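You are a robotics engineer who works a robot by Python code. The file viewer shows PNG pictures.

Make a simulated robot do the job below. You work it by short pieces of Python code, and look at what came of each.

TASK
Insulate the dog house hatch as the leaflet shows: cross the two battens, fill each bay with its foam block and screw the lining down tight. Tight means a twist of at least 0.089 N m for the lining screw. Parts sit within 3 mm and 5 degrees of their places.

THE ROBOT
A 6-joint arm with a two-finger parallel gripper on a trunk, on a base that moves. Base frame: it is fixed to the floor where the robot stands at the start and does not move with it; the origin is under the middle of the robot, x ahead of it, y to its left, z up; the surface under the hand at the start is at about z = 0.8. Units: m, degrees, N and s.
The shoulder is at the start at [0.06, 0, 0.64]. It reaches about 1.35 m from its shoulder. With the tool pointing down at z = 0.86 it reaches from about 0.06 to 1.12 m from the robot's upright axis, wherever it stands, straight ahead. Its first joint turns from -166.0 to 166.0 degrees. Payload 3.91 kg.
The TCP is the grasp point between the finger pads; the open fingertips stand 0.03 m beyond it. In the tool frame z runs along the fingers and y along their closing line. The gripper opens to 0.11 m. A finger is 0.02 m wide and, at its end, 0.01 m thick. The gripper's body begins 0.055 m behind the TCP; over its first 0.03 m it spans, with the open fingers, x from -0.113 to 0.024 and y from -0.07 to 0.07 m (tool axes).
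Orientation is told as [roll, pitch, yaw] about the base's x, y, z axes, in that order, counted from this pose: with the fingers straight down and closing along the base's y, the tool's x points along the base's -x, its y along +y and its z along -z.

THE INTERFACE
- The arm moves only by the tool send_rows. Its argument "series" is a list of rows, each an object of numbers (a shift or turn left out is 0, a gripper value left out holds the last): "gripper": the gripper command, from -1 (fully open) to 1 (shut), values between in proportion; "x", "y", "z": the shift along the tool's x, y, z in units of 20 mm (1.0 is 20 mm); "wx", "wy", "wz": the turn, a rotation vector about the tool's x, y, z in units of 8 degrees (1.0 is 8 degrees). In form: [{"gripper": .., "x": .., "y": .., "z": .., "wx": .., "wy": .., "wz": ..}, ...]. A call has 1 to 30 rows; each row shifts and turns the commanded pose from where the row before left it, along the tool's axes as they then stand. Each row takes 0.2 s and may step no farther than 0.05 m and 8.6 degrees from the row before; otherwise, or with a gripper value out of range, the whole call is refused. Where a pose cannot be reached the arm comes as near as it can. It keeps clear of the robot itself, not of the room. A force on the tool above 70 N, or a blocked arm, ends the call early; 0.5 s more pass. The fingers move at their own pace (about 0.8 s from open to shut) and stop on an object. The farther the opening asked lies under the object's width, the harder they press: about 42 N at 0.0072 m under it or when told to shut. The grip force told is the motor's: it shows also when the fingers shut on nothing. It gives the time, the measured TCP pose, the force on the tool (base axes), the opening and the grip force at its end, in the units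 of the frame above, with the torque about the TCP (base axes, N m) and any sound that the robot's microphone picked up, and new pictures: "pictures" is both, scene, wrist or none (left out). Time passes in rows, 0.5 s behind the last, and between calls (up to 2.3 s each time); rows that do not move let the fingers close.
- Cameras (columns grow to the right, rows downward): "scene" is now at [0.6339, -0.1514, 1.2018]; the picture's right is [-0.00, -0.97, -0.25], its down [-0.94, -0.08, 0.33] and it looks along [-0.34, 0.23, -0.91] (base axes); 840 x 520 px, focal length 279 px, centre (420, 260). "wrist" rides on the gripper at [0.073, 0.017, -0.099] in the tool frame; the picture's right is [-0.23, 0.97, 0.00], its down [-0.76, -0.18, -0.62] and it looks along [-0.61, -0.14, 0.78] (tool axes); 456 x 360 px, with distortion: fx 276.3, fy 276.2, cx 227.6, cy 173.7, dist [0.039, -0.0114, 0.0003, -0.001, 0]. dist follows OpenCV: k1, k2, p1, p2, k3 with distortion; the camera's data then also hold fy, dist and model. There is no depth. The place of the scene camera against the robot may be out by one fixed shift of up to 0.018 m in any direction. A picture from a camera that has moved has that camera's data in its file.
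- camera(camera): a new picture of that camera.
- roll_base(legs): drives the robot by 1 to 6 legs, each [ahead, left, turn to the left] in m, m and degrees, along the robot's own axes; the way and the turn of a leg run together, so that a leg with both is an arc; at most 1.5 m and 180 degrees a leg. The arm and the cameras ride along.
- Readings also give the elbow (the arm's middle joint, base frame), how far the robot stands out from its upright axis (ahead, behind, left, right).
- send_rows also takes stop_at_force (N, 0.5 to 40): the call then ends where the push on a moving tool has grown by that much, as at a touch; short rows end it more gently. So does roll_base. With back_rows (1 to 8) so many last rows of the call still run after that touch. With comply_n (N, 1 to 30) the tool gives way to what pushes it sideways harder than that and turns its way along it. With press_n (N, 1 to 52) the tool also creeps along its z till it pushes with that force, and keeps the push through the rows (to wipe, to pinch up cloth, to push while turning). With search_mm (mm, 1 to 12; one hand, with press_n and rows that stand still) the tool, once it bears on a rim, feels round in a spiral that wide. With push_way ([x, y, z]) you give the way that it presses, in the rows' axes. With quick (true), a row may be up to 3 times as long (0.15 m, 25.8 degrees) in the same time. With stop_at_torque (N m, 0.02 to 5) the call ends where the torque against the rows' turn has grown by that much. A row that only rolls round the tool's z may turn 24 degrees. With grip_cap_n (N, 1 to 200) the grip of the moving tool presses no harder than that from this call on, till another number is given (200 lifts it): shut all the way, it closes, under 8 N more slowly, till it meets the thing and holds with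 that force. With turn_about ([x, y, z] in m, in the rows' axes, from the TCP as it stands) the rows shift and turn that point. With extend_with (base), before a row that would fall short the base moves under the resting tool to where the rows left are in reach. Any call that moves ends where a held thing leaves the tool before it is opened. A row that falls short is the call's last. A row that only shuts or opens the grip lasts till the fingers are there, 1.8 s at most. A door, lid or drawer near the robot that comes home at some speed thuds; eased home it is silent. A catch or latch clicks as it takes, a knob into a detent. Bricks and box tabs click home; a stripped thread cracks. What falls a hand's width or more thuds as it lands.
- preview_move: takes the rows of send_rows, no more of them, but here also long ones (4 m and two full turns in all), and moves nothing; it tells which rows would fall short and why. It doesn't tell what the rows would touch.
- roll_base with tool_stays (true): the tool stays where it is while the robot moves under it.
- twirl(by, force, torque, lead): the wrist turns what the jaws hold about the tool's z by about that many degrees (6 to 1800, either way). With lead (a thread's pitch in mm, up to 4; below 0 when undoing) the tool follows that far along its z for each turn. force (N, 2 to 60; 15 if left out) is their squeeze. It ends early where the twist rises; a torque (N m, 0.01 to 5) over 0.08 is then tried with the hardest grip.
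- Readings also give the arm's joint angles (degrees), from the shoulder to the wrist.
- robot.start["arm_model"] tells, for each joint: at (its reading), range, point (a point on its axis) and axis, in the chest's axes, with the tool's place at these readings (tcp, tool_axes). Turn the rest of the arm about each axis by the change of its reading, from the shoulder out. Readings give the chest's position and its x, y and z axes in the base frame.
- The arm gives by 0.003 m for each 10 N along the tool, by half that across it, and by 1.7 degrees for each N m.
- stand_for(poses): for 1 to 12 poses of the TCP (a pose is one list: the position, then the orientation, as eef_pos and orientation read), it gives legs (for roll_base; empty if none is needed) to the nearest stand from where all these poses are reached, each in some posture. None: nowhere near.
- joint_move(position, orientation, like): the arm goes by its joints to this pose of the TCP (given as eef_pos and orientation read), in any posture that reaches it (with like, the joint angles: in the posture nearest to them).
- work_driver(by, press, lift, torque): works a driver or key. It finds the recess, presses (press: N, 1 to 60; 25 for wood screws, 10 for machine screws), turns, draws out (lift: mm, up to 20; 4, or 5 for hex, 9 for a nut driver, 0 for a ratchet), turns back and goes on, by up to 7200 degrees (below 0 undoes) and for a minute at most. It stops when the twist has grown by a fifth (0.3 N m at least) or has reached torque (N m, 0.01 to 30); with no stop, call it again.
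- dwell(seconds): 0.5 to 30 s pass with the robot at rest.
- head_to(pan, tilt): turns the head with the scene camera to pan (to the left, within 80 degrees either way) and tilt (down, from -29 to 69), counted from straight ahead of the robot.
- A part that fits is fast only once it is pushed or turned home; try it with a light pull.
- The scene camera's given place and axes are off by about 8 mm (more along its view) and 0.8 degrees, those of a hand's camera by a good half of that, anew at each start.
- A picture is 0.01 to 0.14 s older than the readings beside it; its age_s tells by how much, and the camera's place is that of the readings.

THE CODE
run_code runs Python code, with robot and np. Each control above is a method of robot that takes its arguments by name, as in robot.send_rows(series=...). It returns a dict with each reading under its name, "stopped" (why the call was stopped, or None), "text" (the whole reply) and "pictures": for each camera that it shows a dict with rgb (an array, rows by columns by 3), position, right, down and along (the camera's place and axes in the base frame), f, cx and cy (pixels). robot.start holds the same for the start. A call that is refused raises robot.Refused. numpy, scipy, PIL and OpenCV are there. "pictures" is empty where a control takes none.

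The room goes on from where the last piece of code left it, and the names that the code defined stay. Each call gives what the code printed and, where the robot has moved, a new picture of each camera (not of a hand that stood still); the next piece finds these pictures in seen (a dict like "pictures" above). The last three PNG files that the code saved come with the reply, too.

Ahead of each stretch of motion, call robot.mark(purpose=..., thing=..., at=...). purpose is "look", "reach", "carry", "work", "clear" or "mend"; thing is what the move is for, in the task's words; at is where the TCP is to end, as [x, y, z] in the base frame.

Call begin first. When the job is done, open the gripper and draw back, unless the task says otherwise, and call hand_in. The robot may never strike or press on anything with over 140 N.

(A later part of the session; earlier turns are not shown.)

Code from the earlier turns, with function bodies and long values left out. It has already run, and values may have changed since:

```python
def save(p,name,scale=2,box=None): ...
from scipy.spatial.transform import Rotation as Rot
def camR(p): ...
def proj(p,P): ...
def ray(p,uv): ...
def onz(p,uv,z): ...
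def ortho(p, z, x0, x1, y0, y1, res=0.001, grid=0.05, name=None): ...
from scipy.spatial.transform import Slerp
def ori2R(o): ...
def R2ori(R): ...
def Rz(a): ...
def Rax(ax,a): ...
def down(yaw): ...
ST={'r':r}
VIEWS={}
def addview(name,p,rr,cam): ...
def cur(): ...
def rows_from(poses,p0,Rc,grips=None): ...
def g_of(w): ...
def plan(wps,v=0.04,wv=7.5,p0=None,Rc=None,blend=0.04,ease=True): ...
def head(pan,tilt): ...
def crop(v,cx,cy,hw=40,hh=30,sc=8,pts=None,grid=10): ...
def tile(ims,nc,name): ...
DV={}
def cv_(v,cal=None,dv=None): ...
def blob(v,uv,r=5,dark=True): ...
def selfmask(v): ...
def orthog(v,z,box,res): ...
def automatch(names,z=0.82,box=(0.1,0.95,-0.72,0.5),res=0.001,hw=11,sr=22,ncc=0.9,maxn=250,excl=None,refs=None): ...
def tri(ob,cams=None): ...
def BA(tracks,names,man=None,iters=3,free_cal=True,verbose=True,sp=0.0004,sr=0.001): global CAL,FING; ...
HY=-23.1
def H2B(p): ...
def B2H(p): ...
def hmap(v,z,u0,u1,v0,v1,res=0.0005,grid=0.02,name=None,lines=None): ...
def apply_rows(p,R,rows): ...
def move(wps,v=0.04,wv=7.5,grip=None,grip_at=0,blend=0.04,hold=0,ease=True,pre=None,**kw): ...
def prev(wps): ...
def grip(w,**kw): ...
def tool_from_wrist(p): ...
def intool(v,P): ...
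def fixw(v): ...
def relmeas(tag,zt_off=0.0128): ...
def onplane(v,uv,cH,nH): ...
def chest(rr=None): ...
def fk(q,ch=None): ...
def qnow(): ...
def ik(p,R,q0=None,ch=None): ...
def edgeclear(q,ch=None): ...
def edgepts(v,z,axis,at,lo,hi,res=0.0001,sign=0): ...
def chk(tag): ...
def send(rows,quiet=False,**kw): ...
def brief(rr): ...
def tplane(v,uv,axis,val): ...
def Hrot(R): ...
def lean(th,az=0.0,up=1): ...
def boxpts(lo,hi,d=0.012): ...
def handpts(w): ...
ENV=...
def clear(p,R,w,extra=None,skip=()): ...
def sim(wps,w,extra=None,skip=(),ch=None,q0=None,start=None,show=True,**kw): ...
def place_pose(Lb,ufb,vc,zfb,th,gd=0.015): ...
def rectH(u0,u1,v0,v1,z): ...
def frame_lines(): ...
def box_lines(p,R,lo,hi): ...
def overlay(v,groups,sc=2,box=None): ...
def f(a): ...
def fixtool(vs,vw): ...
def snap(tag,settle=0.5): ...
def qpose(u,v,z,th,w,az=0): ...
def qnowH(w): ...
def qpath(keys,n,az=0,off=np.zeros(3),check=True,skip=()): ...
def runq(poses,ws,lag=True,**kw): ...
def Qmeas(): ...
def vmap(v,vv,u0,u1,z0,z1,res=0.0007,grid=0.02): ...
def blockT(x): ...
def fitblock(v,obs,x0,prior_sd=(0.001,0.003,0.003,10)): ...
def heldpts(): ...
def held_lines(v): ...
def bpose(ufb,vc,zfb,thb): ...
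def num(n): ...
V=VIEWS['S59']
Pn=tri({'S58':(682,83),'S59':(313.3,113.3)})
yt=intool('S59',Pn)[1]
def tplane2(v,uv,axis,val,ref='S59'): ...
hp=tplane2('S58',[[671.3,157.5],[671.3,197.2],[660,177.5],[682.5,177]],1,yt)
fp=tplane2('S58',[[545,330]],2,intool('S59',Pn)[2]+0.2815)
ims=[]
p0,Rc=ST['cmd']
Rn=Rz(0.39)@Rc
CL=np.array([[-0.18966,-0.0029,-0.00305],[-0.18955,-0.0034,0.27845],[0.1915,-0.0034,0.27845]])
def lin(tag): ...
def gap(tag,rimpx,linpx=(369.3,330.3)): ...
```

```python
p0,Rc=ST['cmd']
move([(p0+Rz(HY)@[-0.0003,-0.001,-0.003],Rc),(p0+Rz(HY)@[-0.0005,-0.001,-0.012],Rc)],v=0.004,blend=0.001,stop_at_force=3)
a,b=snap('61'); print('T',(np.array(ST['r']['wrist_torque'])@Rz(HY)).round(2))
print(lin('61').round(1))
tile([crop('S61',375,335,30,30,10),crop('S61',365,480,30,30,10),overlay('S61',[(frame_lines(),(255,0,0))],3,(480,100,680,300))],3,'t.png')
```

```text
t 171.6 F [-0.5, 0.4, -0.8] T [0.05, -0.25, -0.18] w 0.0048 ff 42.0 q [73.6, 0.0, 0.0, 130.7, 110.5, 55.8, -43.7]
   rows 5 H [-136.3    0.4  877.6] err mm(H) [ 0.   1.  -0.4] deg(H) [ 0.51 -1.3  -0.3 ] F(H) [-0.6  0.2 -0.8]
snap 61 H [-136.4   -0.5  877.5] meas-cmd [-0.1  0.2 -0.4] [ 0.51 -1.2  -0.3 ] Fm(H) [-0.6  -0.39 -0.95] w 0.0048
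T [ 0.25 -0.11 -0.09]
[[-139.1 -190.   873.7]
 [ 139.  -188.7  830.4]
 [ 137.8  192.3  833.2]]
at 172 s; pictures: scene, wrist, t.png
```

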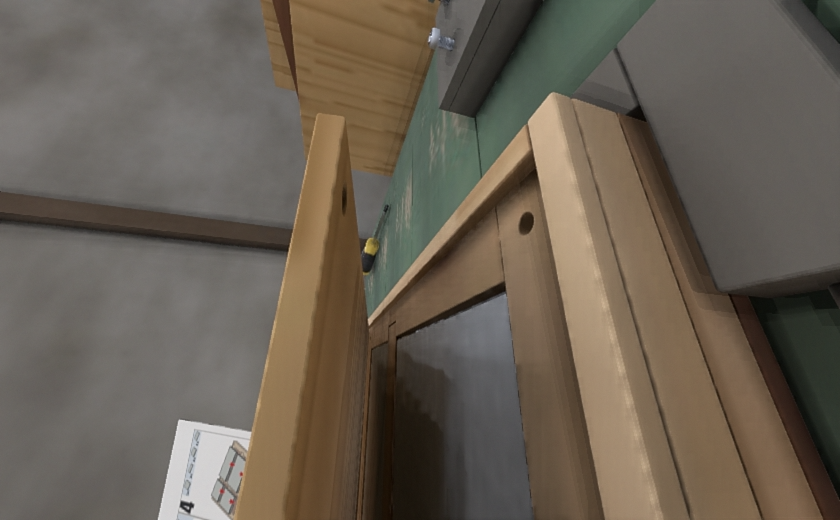

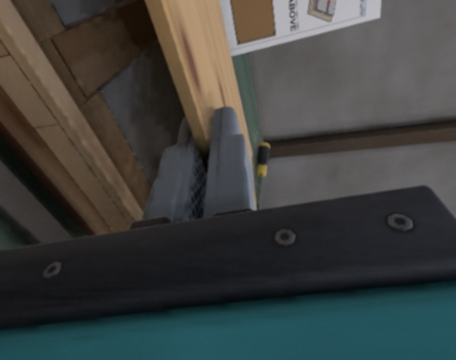

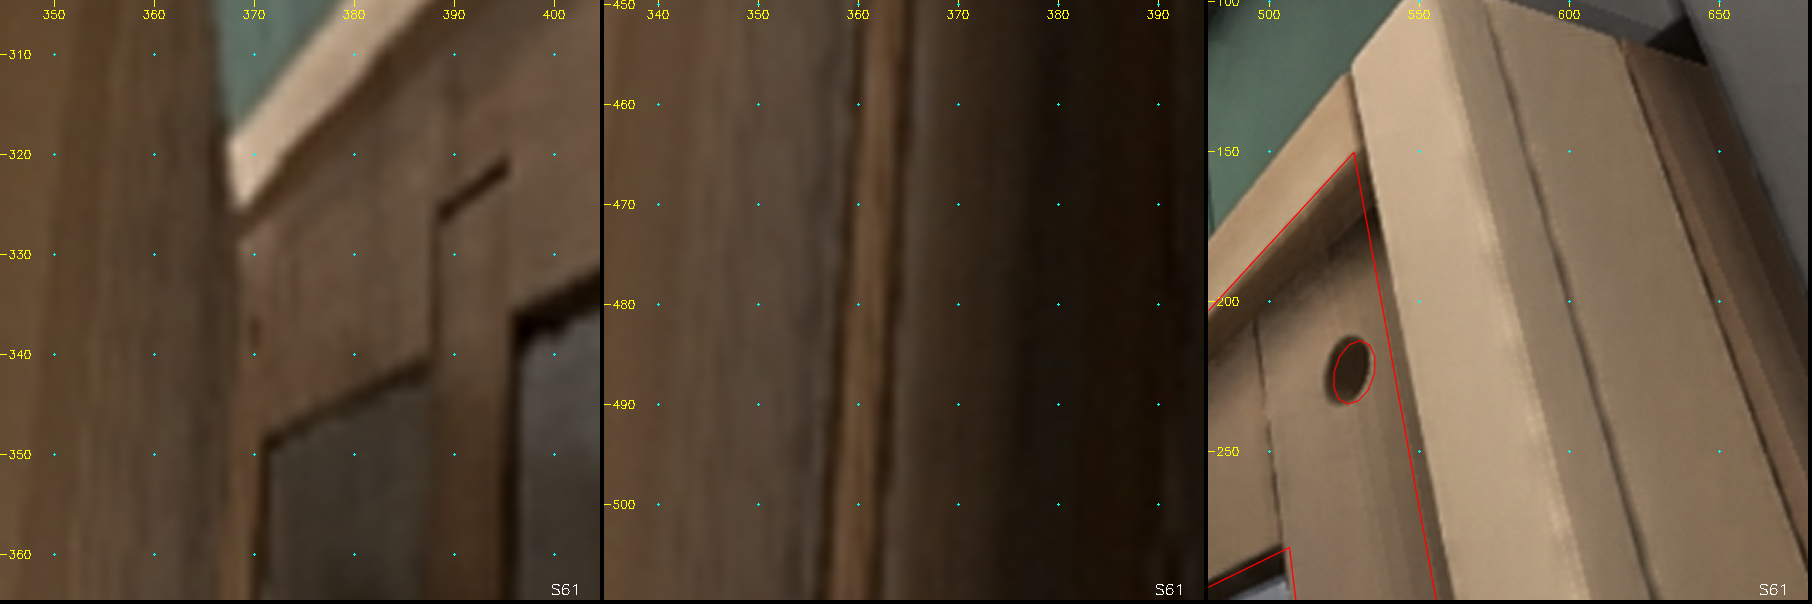

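```python
p0,Rc=ST['cmd']
move([(p0+Rz(HY)@[0,-0.0005,0.0005],Rz(-0.7)@Rc)],v=0.004,wv=0.3)
a,b=snap('62'); print('T',(np.array(ST['r']['wrist_torque'])@Rz(HY)).round(2))
print(lin('62').round(1))
tile([crop('S62',375,335,30,30,10),crop('S62',365,480,30,30,10),overlay('S62',[(frame_lines(),(255,0,0))],3,(480,100,680,300))],3,'t.png')
```

```text
t 173.2 F [-1.0, 2.3, -0.8] T [0.2, -0.05, 0.63] w 0.0048 ff 41.8 q [73.5, -0.2, 0.0, 130.4, 110.0, 54.7, -43.5]
   rows 4 H [-135.7   -1.1  877.8] err mm(H) [ 0.6  0.  -0.7] deg(H) [-0.   -0.5   0.31] F(H) [-1.8  1.7 -0.8]
snap 62 H [-135.9   -1.4  878.8] meas-cmd [ 0.3 -0.2  0.3] [-0.   -0.6   0.31] Fm(H) [-0.73  1.86 -1.44] w 0.0048
T [0.1  0.03 0.33]
[[-139.5 -191.4  876.7]
 [ 138.2 -191.9  830.2]
 [ 138.9  189.1  829.4]]
at 174 s; pictures: scene, wrist, t.png
```

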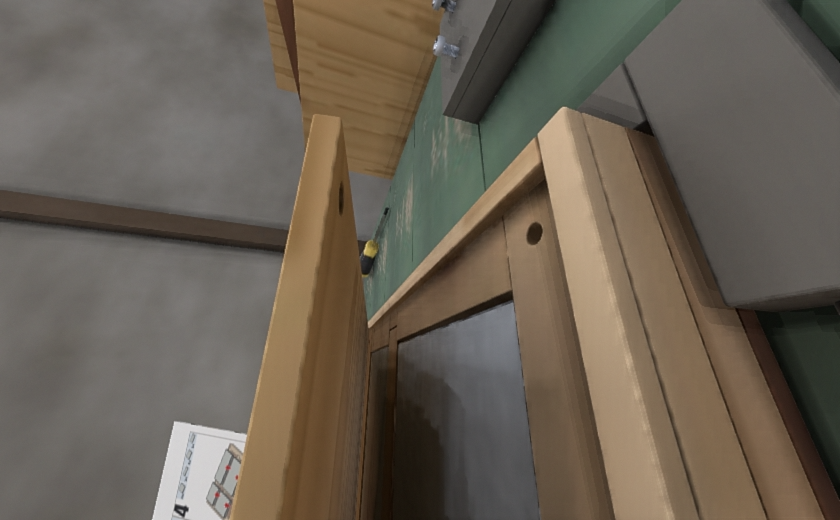

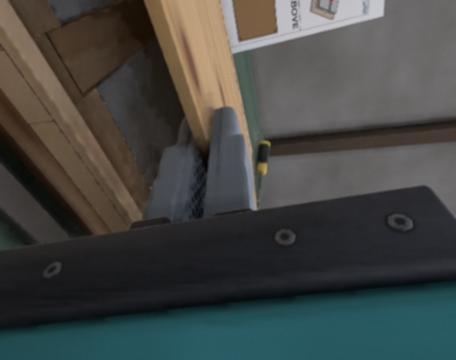

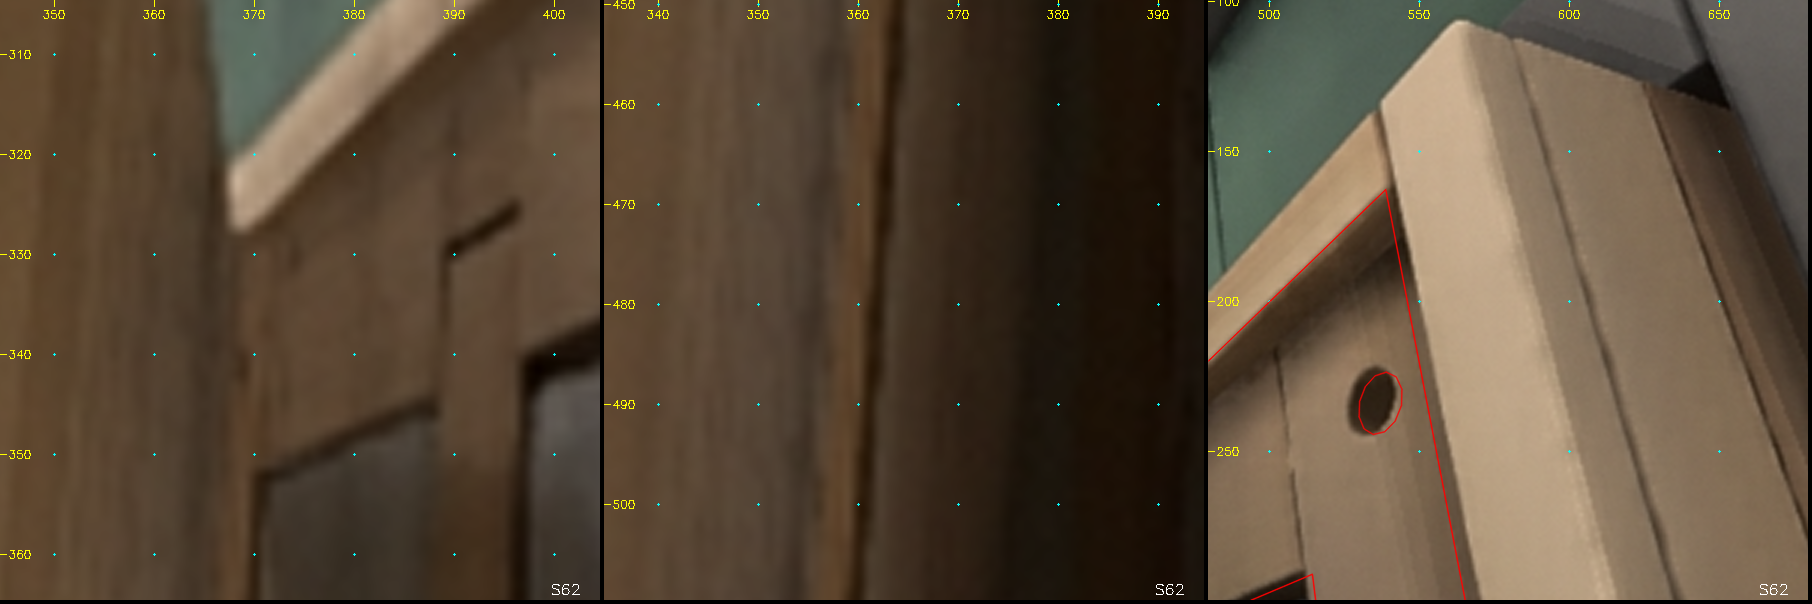

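```python
robot.mark(purpose="work",thing="lining",at=qpose(-0.1435,0.0,0.845,40,0.046)[0].round(4).tolist())
p0,Rc=ST['cmd']; Rn=Rz(0.42)@Rc
move([(p0+Rz(HY)@[0.001,0.0009,0],Rn),(p0+Rz(HY)@[0.0055,0.0009,0],Rn)],v=0.002,wv=0.4,stop_at_force=5,blend=0.0005)
a,b=snap('63'); print('T',(np.array(ST['r']['wrist_torque'])@Rz(HY)).round(2))
print(lin('63').round(1),Qmeas())
```

```text
t 175.2 F [-1.2, -0.4, -1.5] T [0.01, 0.18, -0.14] w 0.0048 ff 42.0 q [73.2, -0.1, 0.0, 130.4, 110.4, 54.5, -43.8]
   > stopped in row 5: the force on the tool changed by as much as was asked; the commanded pose now lies on the row's line, as far along as the tool got
   rows 5 H [-130.9    0.3  877.1] err mm(H) [-0.1  0.5 -1.4] deg(H) [ 0.   -0.6  -0.21] F(H) [-0.9 -0.8 -1.5]
snap 63 H [-133.6    0.5  879.1] meas-cmd [-2.7  0.8  0.7] [ 0.   -0.4  -0.21] Fm(H) [-1.54 -0.98 -1.67] w 0.0048
T [-0.01  0.06 -0.17]
[[-137.5 -189.6  877.3]
 [ 140.  -190.8  830.2]
 [ 141.7  190.2  829.4]] [-104.5    0.4  871.5]
at 176 s; pictures: scene, wrist
```

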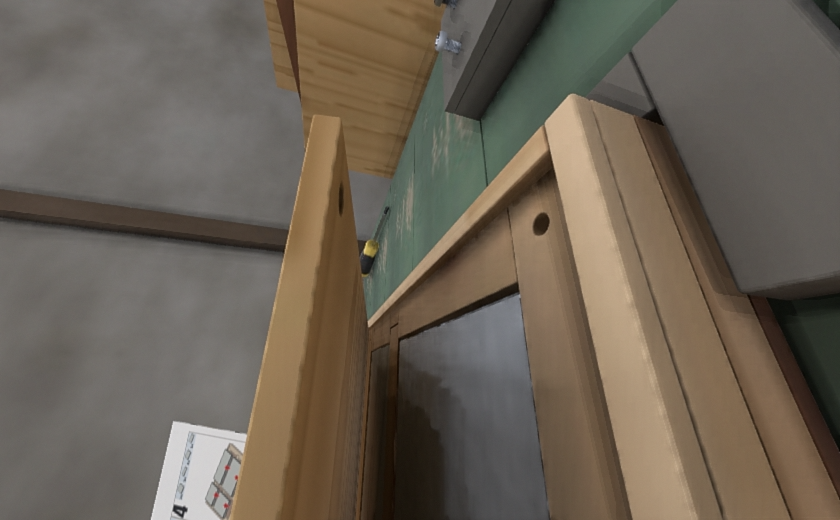

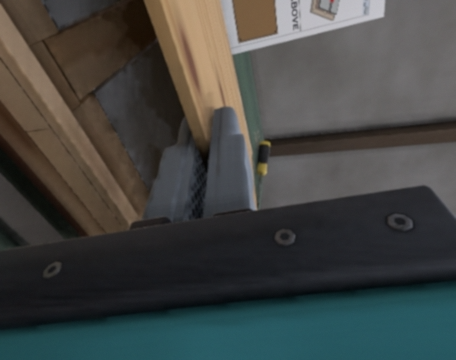

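```python
ST['cmd']=(ST['cmd'][0]+Rz(HY)@np.array([-0.0023,0.0005,0.0003]),ST['cmd'][1]); OFF=np.zeros(3)
p0,Rc=ST['cmd']; p1=p0+Rz(HY)@[0.0003,-0.0009,0]; R1=Rz(0.25)@Rc
k0=B2H(p1+R1@np.array([0,-0.0025,0.03])); print(k0)
poses,ws=qpath([(k0[0],k0[1],k0[2],10,0.006),(-0.1075,-0.0004,0.8575,25,0.032),(-0.1127,-0.0004,0.8465,40,0.046)],[4,3],off=OFF)
poses2,ws2=qpath([(-0.1127,-0.0004,0.8465,40,0.046),(-0.144,-0.0004,0.8455,40,0.046)],[6],off=OFF)
allp=[(p1,R1),(p1,R1)]+poses
gr=[1.0,1.0,g_of(0.009)]+[g_of(w) for w in ws[:-1]]
send(rows_from(allp+[allp[-1]],*ST['cmd'],gr+[g_of(0.046)]))
a,b=snap('64',0); print(Qmeas())
```

```text
[-0.1038 -0.0005  0.8711]
clear [(9.1, ('finger', 'ledN')), (9.8, ('finger', 'bay4'))]
clear [(1.9, ('finger', 'rimN')), (8.5, ('finger', 'ledN')), (10.8, ('finger', 'bay4'))]
t 178.0 F [-0.9, 1.1, -1.2] T [0.0, -0.01, 0.02] w 0.0464 ff 1.1 q [68.4, -1.9, 0.0, 120.1, 61.1, 39.3, 2.2]
snap 64 H [-119.8   -1.1  882.9] meas-cmd [ 1.1 -0.7 -0.6] [-0.1 -0.3 -0.1] Fm(H) [-1.26  0.66 -1.2 ] w 0.0464
[-111.7   -1.1  845.6]
at 178 s; pictures: scene, wrist
```

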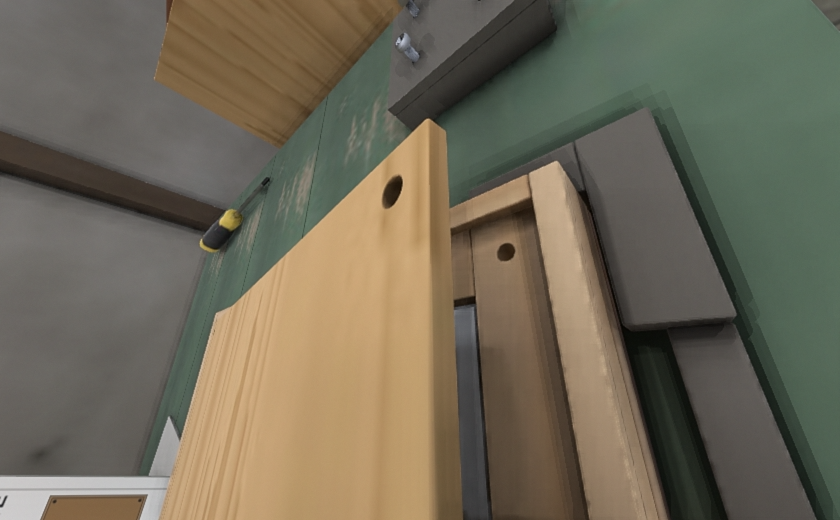

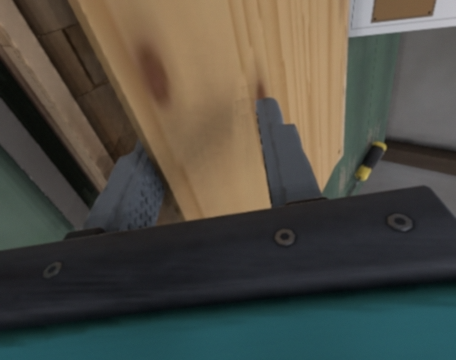

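```python
OFF=np.array([0.0008,-0.0003,-0.0008]); k0=qnowH(0.046)+OFF
poses,ws=qpath([(k0[0],k0[1],k0[2],40,0.046),(-0.144,-0.0006,0.8455,40,0.046)],[7],off=OFF)
runq(poses,ws)
a,b=snap('65',0); print(Qmeas())
```

```text
clear [(1.9, ('finger', 'rimN')), (8.2, ('finger', 'ledN')), (9.6, ('finger', 'bay4'))]
t 179.8 F [-0.2, 0.0, 0.2] T [-0.01, 0.02, -0.01] w 0.0465 ff 0.1 q [71.1, -4.0, 0.0, 122.3, 61.4, 41.3, 0.1]
snap 65 H [-152.4   -1.1  883.2] meas-cmd [ 0.6 -0.8  0. ] [-0.  -0.4 -0.1] Fm(H) [-0.18 -0.08  0.2 ] w 0.0465
[-144.3   -1.2  846. ]
at 180 s; pictures: scene, wrist
```

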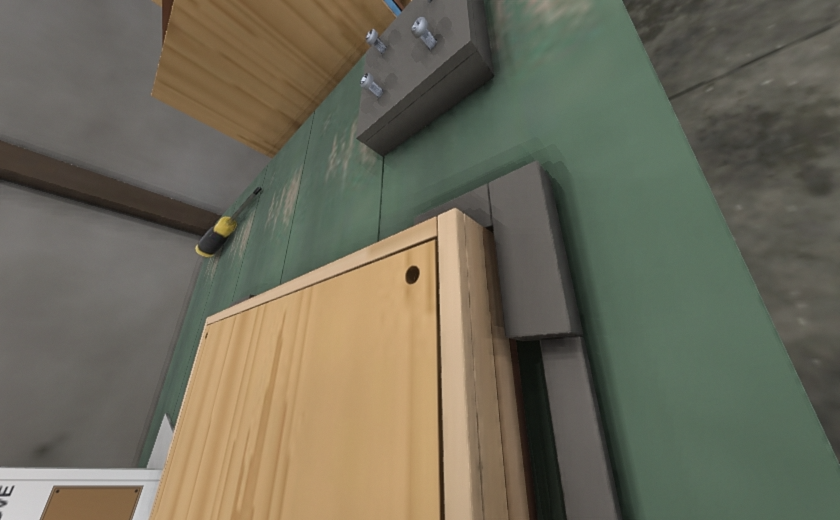

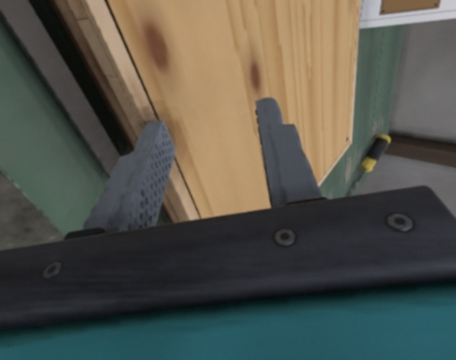

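```python
tile([crop('S65',400,65,60,60,7),crop('S64',410,40,40,40,7),crop('S60',460,40,40,40,7),crop('S10',555,460,60,50,7),crop('S0',600,440,40,40,7),crop('S3',395,400,35,35,8)],3,'t.png')
```

```text
at 180 s; pictures: none, as the robot has not moved
```

View /workdir/runs/start0/t.png

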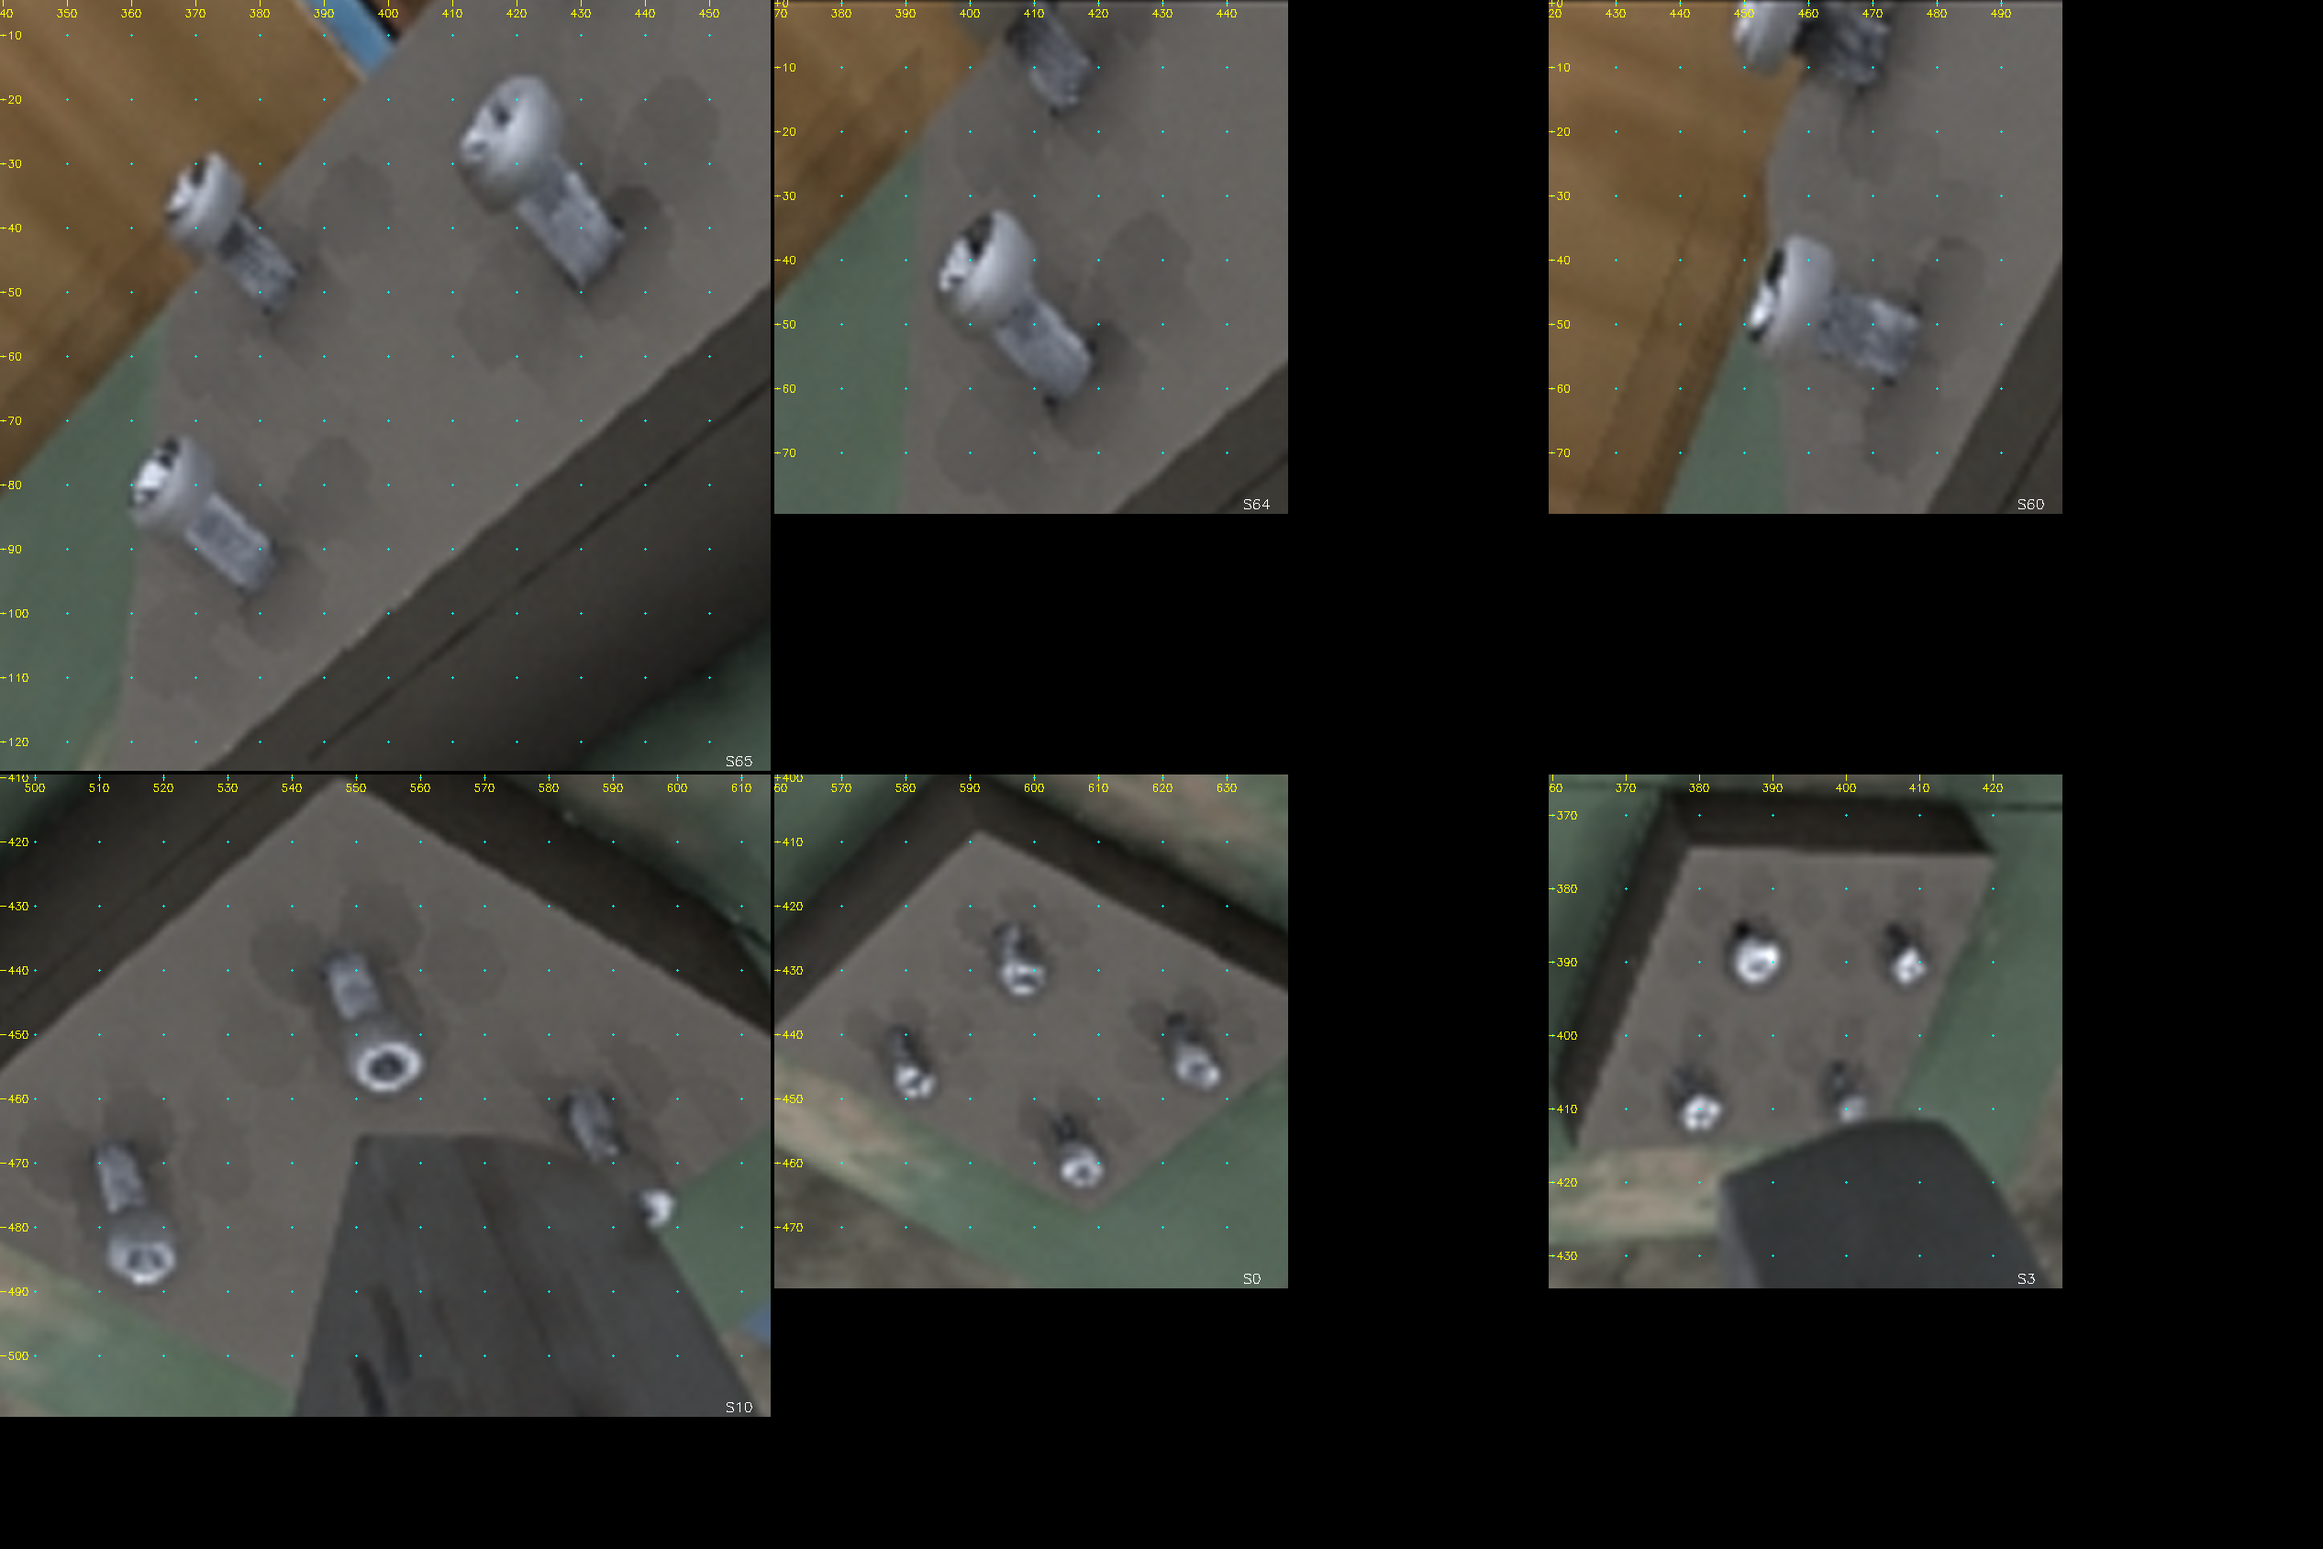

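```python
SC={'FL':{'S65':(363.8,78.3),'S64':(399.6,39.3),'S10':(554.8,455),'S0':(598.3,431),'S3':(387.8,390)},
'NL':{'S65':(416.3,23.8),'S10':(517,485),'S0':(581.3,447.5),'S3':(380.2,410.3)},
'FR':{'S65':(369,33.5),'S0':(625.2,445.6),'S3':(408.6,390.3)},
'NR':{'S0':(607.3,461.3),'S3':(401,410)},
'FLfoot':{'S65':(380,92.5),'S64':(415.5,57.5),'S10':(548,438.5)},'NLfoot':{'S65':(432.5,43.5),'S10':(511.7,468.5)},
'blockFL':{'S65':(356.5,137),'S64':(389,109),'S0':(591.3,408.3),'S3':(378.7,374.3)}}
SP={}
for k,o in SC.items():
    P=tri(o); SP[k]=B2H(P); print(k,(B2H(P)*1000).round(1),{n:(proj(cv_(n),P)[0]-u).round(1).tolist() for n,u in o.items()})
c=cv_('S64'); P=tri(SC['FL'])-[0,0,0.002]; dep=(P-c['position'])@c['along']
for nm,a_,b_ in (('head',(406,32.5),(397,48.5)),('shank',(411,44),(404.5,52.5))):
    d=ray(c,[a_,b_]); print(nm,np.linalg.norm(np.cross(d[0],d[1]))*np.linalg.norm(P-c['position'])*1000)
```

```text
FL [ -87.9 -317.1  836.9] {'S65': [-0.1, 0.7], 'S64': [0.3, 0.7], 'S10': [-0.1, -0.7], 'S0': [-0.0, 0.3], 'S3': [0.2, 0.4]}
NL [-131.9 -317.8  836.9] {'S65': [-0.0, -0.3], 'S10': [0.3, -0.2], 'S0': [-0.2, -0.2], 'S3': [0.0, 0.2]}
FR [ -88.1 -361.   836.8] {'S65': [0.3, 1.1], 'S0': [0.0, 0.1], 'S3': [0.1, 0.3]}
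NR [-129.4 -359.5  839.6] {'S0': [0.0, 0.1], 'S3': [-0.0, -0.1]}
FLfoot [ -87.9 -317.8  824. ] {'S65': [-0.2, 0.3], 'S64': [0.5, 0.4], 'S10': [0.3, 0.5]}
NLfoot [-132.3 -317.3  824. ] {'S65': [0.0, 0.1], 'S10': [0.0, 0.1]}
blockFL [ -65.7 -295.1  823.4] {'S65': [0.3, 0.6], 'S64': [-0.1, 0.1], 'S0': [-0.1, -0.0], 'S3': [0.2, 0.2]}
head 8.643291902337127
shank 5.28983452396843
at 180 s; pictures: none, as the robot has not moved
```

```python
for k,o in {'panel top far':{'S3':(577,266),'S58':(450,178),'S65':(152,94),'S50':(324,57)},'panel bottom far':{'S3':(503,239),'S58':(542,169),'S65':(269,157)}}.items():
    P=tri(o); print(k,(B2H(P)*1000).round(0),{n:(proj(cv_(n),P)[0]-u).round(1).tolist() for n,u in o.items()})
print(onplane('S3',[[501,422]],[0,0,1.07],np.array([0,0,1.])))
ENV['lid']=([-0.142,-0.192,0.8],[0.142,0.192,0.835]); ENV['screws']=([-0.154,-0.383,0.8],[-0.066,-0.295,0.824])
p0,Rc=ST['cmd']; Rd=down(HY); sl=Slerp([0,1],Rot.from_matrix([Rc,Rd]))
W=[(p0+Rz(HY)@[-0.008,0,0.035],sl(0.08).as_matrix()),(H2B([-0.14,-0.17,0.95]),sl(0.7).as_matrix()),(H2B([-0.132,-0.3175,0.915]),Rd),(H2B([-0.132,-0.3175,0.885]),Rd)]
sim(W,0.03);
```

```text
panel top far [ 242. -484.  946.] {'S3': [-1.5, -1.6], 'S58': [-0.1, -0.9], 'S65': [-2.1, 0.3], 'S50': [-0.6, -2.0]}
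panel bottom far [ 237. -477.  791.] {'S3': [1.6, 1.8], 'S58': [-2.4, 1.6], 'S65': [3.9, 3.1]}
[[ 0.0739 -0.2947  1.07  ]]
rows 16 max joint step 5.8 q end [ 76.  28.  72.  -0.  80. -54.] min|q5| 44.0 edge 0.258 []
at 180 s; pictures: none, as the robot has not moved
```

```python
ENV['neigh']=([-0.2,-0.9,0.75],[0.25,-0.47,0.96])
robot.mark(purpose="reach",thing="lining screw 1",at=H2B([-0.132,-0.3175,0.864]).round(4).tolist())
move(W,grip=0.02,grip_at=1)
head(0,20)
a,b=snap('66')
tile([crop('S66',450,430,110,90,5),crop('W66',205,90,70,60,6)],2,'t.png')
```

```text
t 183.5 F [-0.6, 0.9, -0.5] T [-0.01, 0.03, 0.0] w 0.0203 ff 0.0 q [76.2, 28.1, 0.0, 71.5, 0.5, 80.0, -53.7]
   rows 16 H [-131.3 -320.1  885.5] err mm(H) [ 0.7 -2.6  0.5] deg(H) [ 0.1 -0.3 -0.2] F(H) [-0.9  0.6 -0.5]
snap 66 H [-131.4 -319.6  885.2] meas-cmd [ 0.6 -2.1  0.2] [ 0.1 -0.3 -0.2] Fm(H) [ 0.14  0.21 -0.15] w 0.0203
at 185 s; pictures: scene, wrist
```

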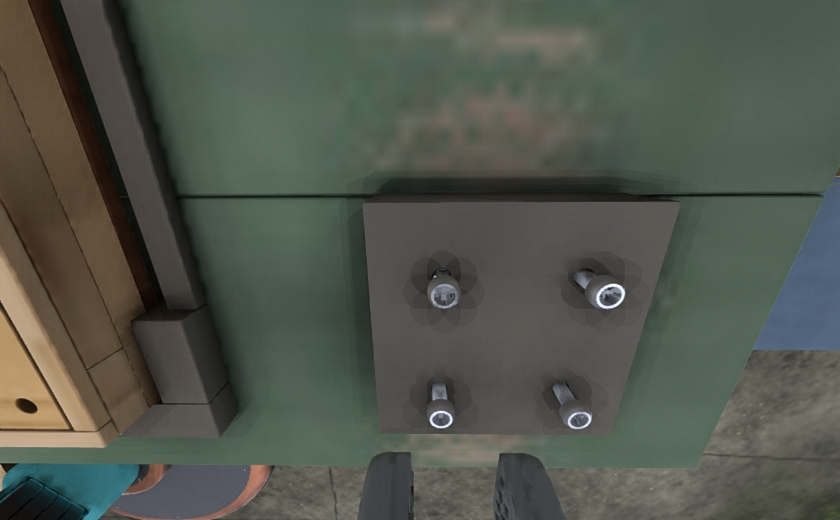

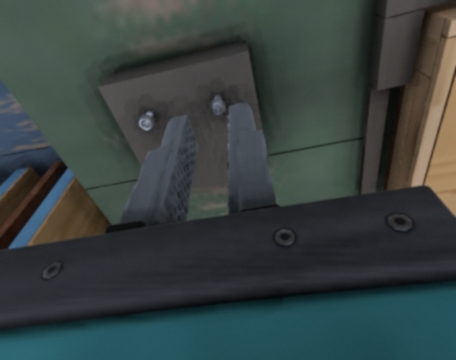

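```python
tile([crop('S66',441,408,30,30,10,grid=5),crop('S66',573,408,30,30,10,grid=5),crop('W66',218,104,15,15,20,grid=5),crop('S66',444,290,30,30,10,grid=5),crop('S66',602,290,30,30,10,grid=5),crop('W66',147,120,15,15,20,grid=5)],3,'t.png')
```

```text
at 185 s; pictures: t.png
```

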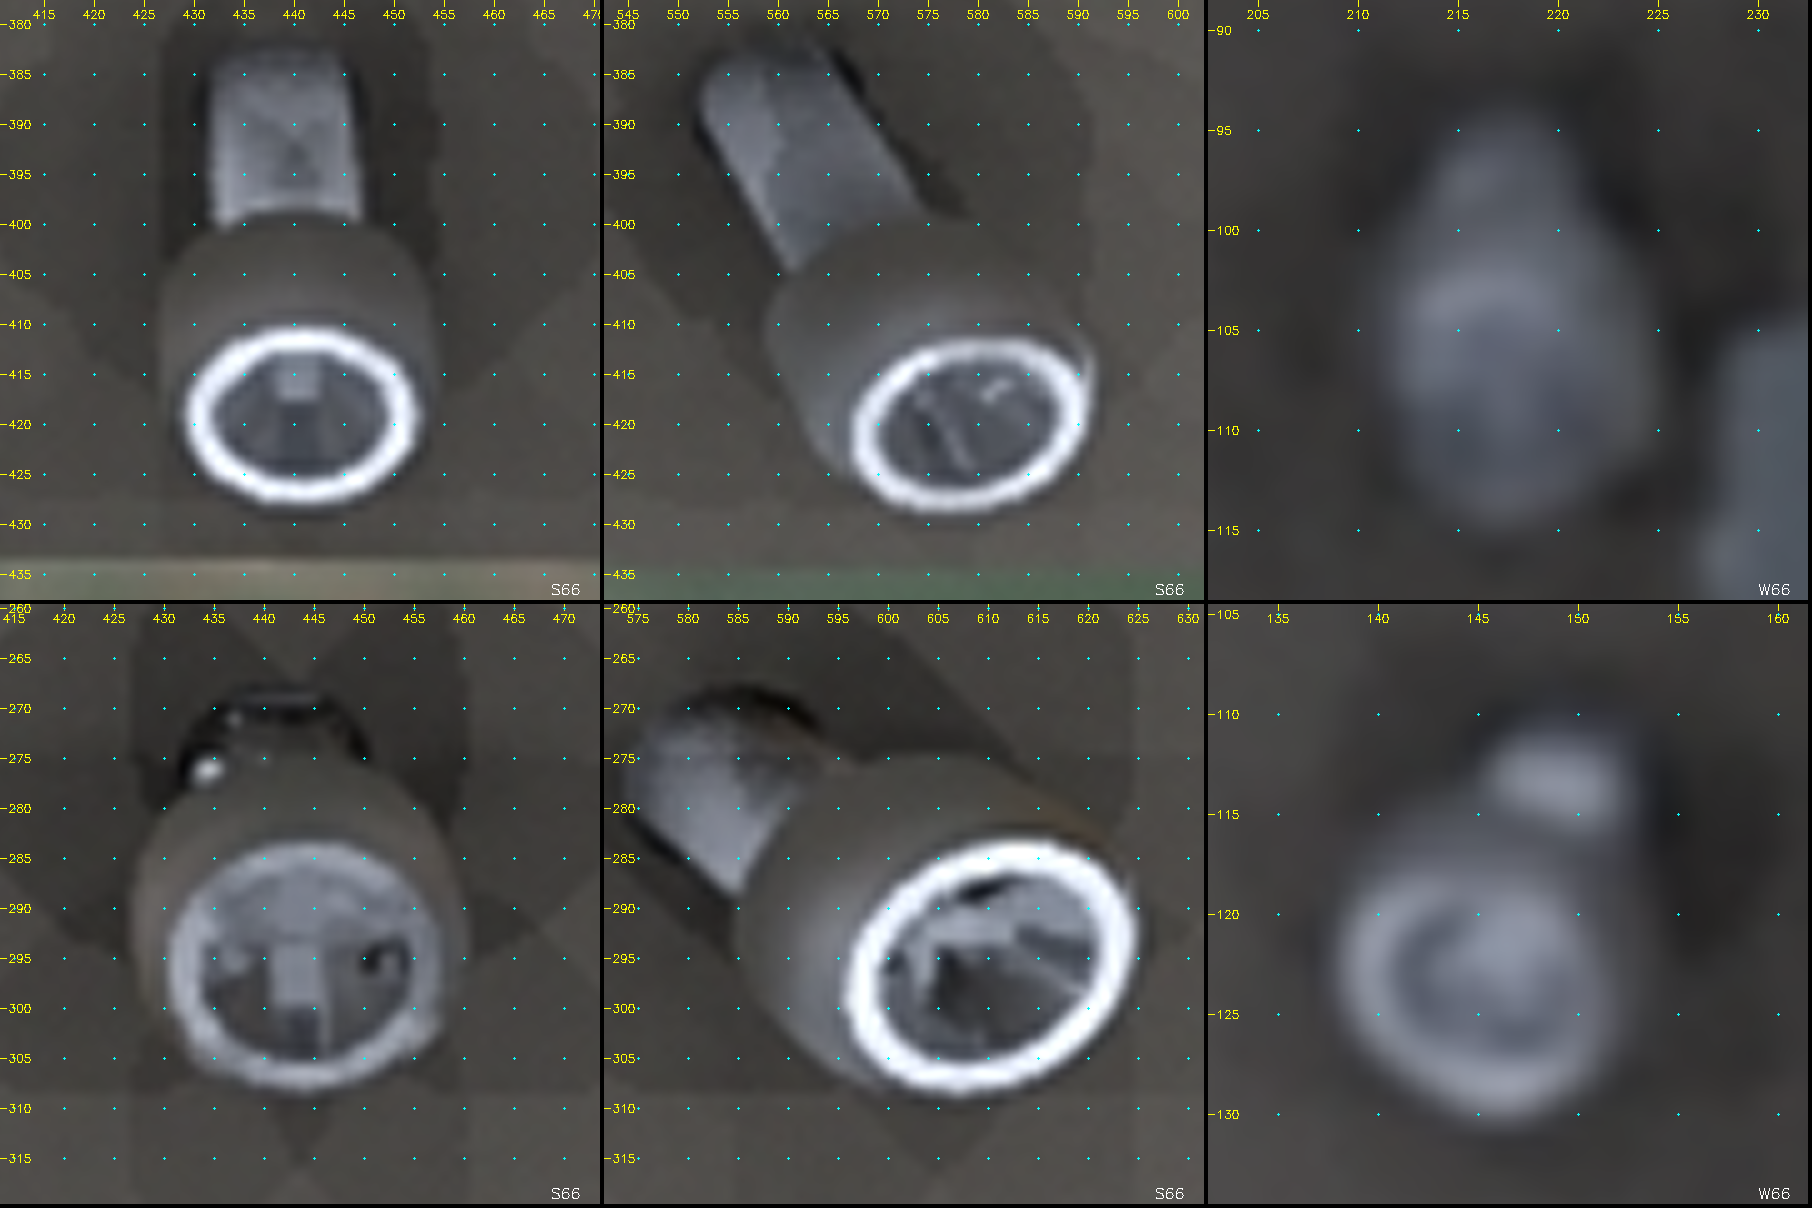

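```python
for k,o in {'NL':{'S66':(440.7,419.1),'W66':(217.3,108.3)},'NR':{'S66':(579,420),'W66':(145.4,124.2)},'NL2':{'S66':(440.7,419.1),'S65':(416.3,23.8)},'FL':{'S66':(444.2,295.8),'S64':(399.6,39.3)}}.items():
    P=tri(o); print(k,(B2H(P)*1000).round(2),{n:(proj(cv_(n),P)[0]-u).round(1).tolist() for n,u in o.items()})
c=cv_('S66')
print((B2H(onz(c,[[440.7,419.1],[579,420],[444.2,295.8],[610.2,296]],0.837))*1000).round(1))
print('head dia',np.diff(B2H(onz(c,[[426.7,411],[453.6,411]],0.835)),axis=0)*1000,'top dia',np.diff(B2H(onz(c,[[429.3,419],[452.3,419]],0.837)),axis=0)*1000,'shank',np.diff(B2H(onz(c,[[431.6,393],[446.2,393]],0.827)),axis=0)*1000)
u0=B2H(onz(c,[[440.7,419.1]],0.837))[0][0]
print('head bottom',onplane('S66',[[440,398.3]],[u0+0.004,0,0],np.array([1.,0,0]))*1000,'foot',onplane('S66',[[438.5,382]],[u0+0.0023,0,0],np.array([1.,0,0]))*1000)
print('lining hole',B2H(onz(c,[blob('S66',(26,406),14)],0.835))*1000)
```

```text
NL [-132.09 -317.44  837.16] {'S66': [-0.5, -0.1], 'W66': [-0.3, 0.1]}
NR [-131.8  -361.37  837.38] {'S66': [-0.2, -0.1], 'W66': [-0.1, 0.1]}
NL2 [-132.05 -317.53  837.02] {'S66': [-0.3, -0.6], 'S65': [-0.0, -0.4]}
FL [ -87.99 -317.5   837.23] {'S66': [-0.3, -0.4], 'S64': [0.1, -0.3]}
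[[-132.3 -317.6  837. ]
 [-132.3 -361.7  837. ]
 [ -88.2 -317.6  837. ]
 [ -88.2 -361.7  837. ]]
head dia [[ 0.0803 -8.7712  0.    ]] top dia [[ 0.0716 -7.3759  0.    ]] shank [[ 0.0411 -5.1644  0.    ]]
head bottom [[-128.313  -317.5645  832.5468]] foot [[-130.013  -317.5646  823.5365]]
lining hole [[-129.9529 -180.8104  835.    ]]
at 185 s; pictures: none, as the robot has not moved
```

```python
def offs():
    tp,tR=ST['meas']; return (tp-ST['cmd'][0])@Rz(HY), Rot.from_matrix(tR@ST['cmd'][1].T)
ZT=0.0297
RC=Rz(HY)@Rax([0,1,0],0.25)@Rax([1,0,0],-0.08)@down(0.15)   # commanded so that the hand stands upright
def tipH():
    tp,tR=ST['meas']; return B2H(tp+tR[:,2]*ZT)
move([(H2B([-0.1321-0.0005,-0.3175+0.0018,0.8322+ZT]),RC)],v=0.012,grip=0.018)
a,b=snap('67'); print('tip centre',tipH()*1000, 'tilt',(ST['meas'][1][:,2]@Rz(HY)).round(4))
def fing_lines(v):
    V=VIEWS[v]; w=V['w']/2+0.0003
    return [V['tp']+np.array([[-0.0095,sg*w,0.02],[-0.0095,sg*w,ZT],[0.0095,sg*w,ZT],[0.0095,sg*w,0.02]])@V['tR'].T for sg in(1,-1)]+[V['tp']+np.array([[0,0,0.022],[0,0,0.042]])@V['tR'].T]
tile([overlay('S67',[(fing_lines('S67'),(0,200,0))],7,(390,410,520,520)),overlay('W67',[(fing_lines('W67'),(0,200,0))],9,(165,85,265,165))],2,'t.png')
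```

```text
t 186.6 F [-0.1, 0.1, -0.3] T [-0.02, 0.03, -0.03] w 0.0181 ff 0.0 q [76.1, 28.1, 0.0, 73.9, 0.4, 77.6, -53.6]
   rows 4 H [-131.2 -317.5  860.8] err mm(H) [ 1.4 -1.8 -1.1] deg(H) [ 0.18 -0.55 -0.45] F(H) [-0.1  0.1 -0.3]
snap 67 H [-131.7 -316.9  861.5] meas-cmd [ 0.9 -1.2 -0.4] [ 0.18 -0.55 -0.45] Fm(H) [0.21 0.12 0.09] w 0.0181
tip centre [-131.55   -316.8934  831.8423] tilt [ 0.0052  0.0017 -1.    ]
at 187 s; pictures: scene, wrist, t.png
```

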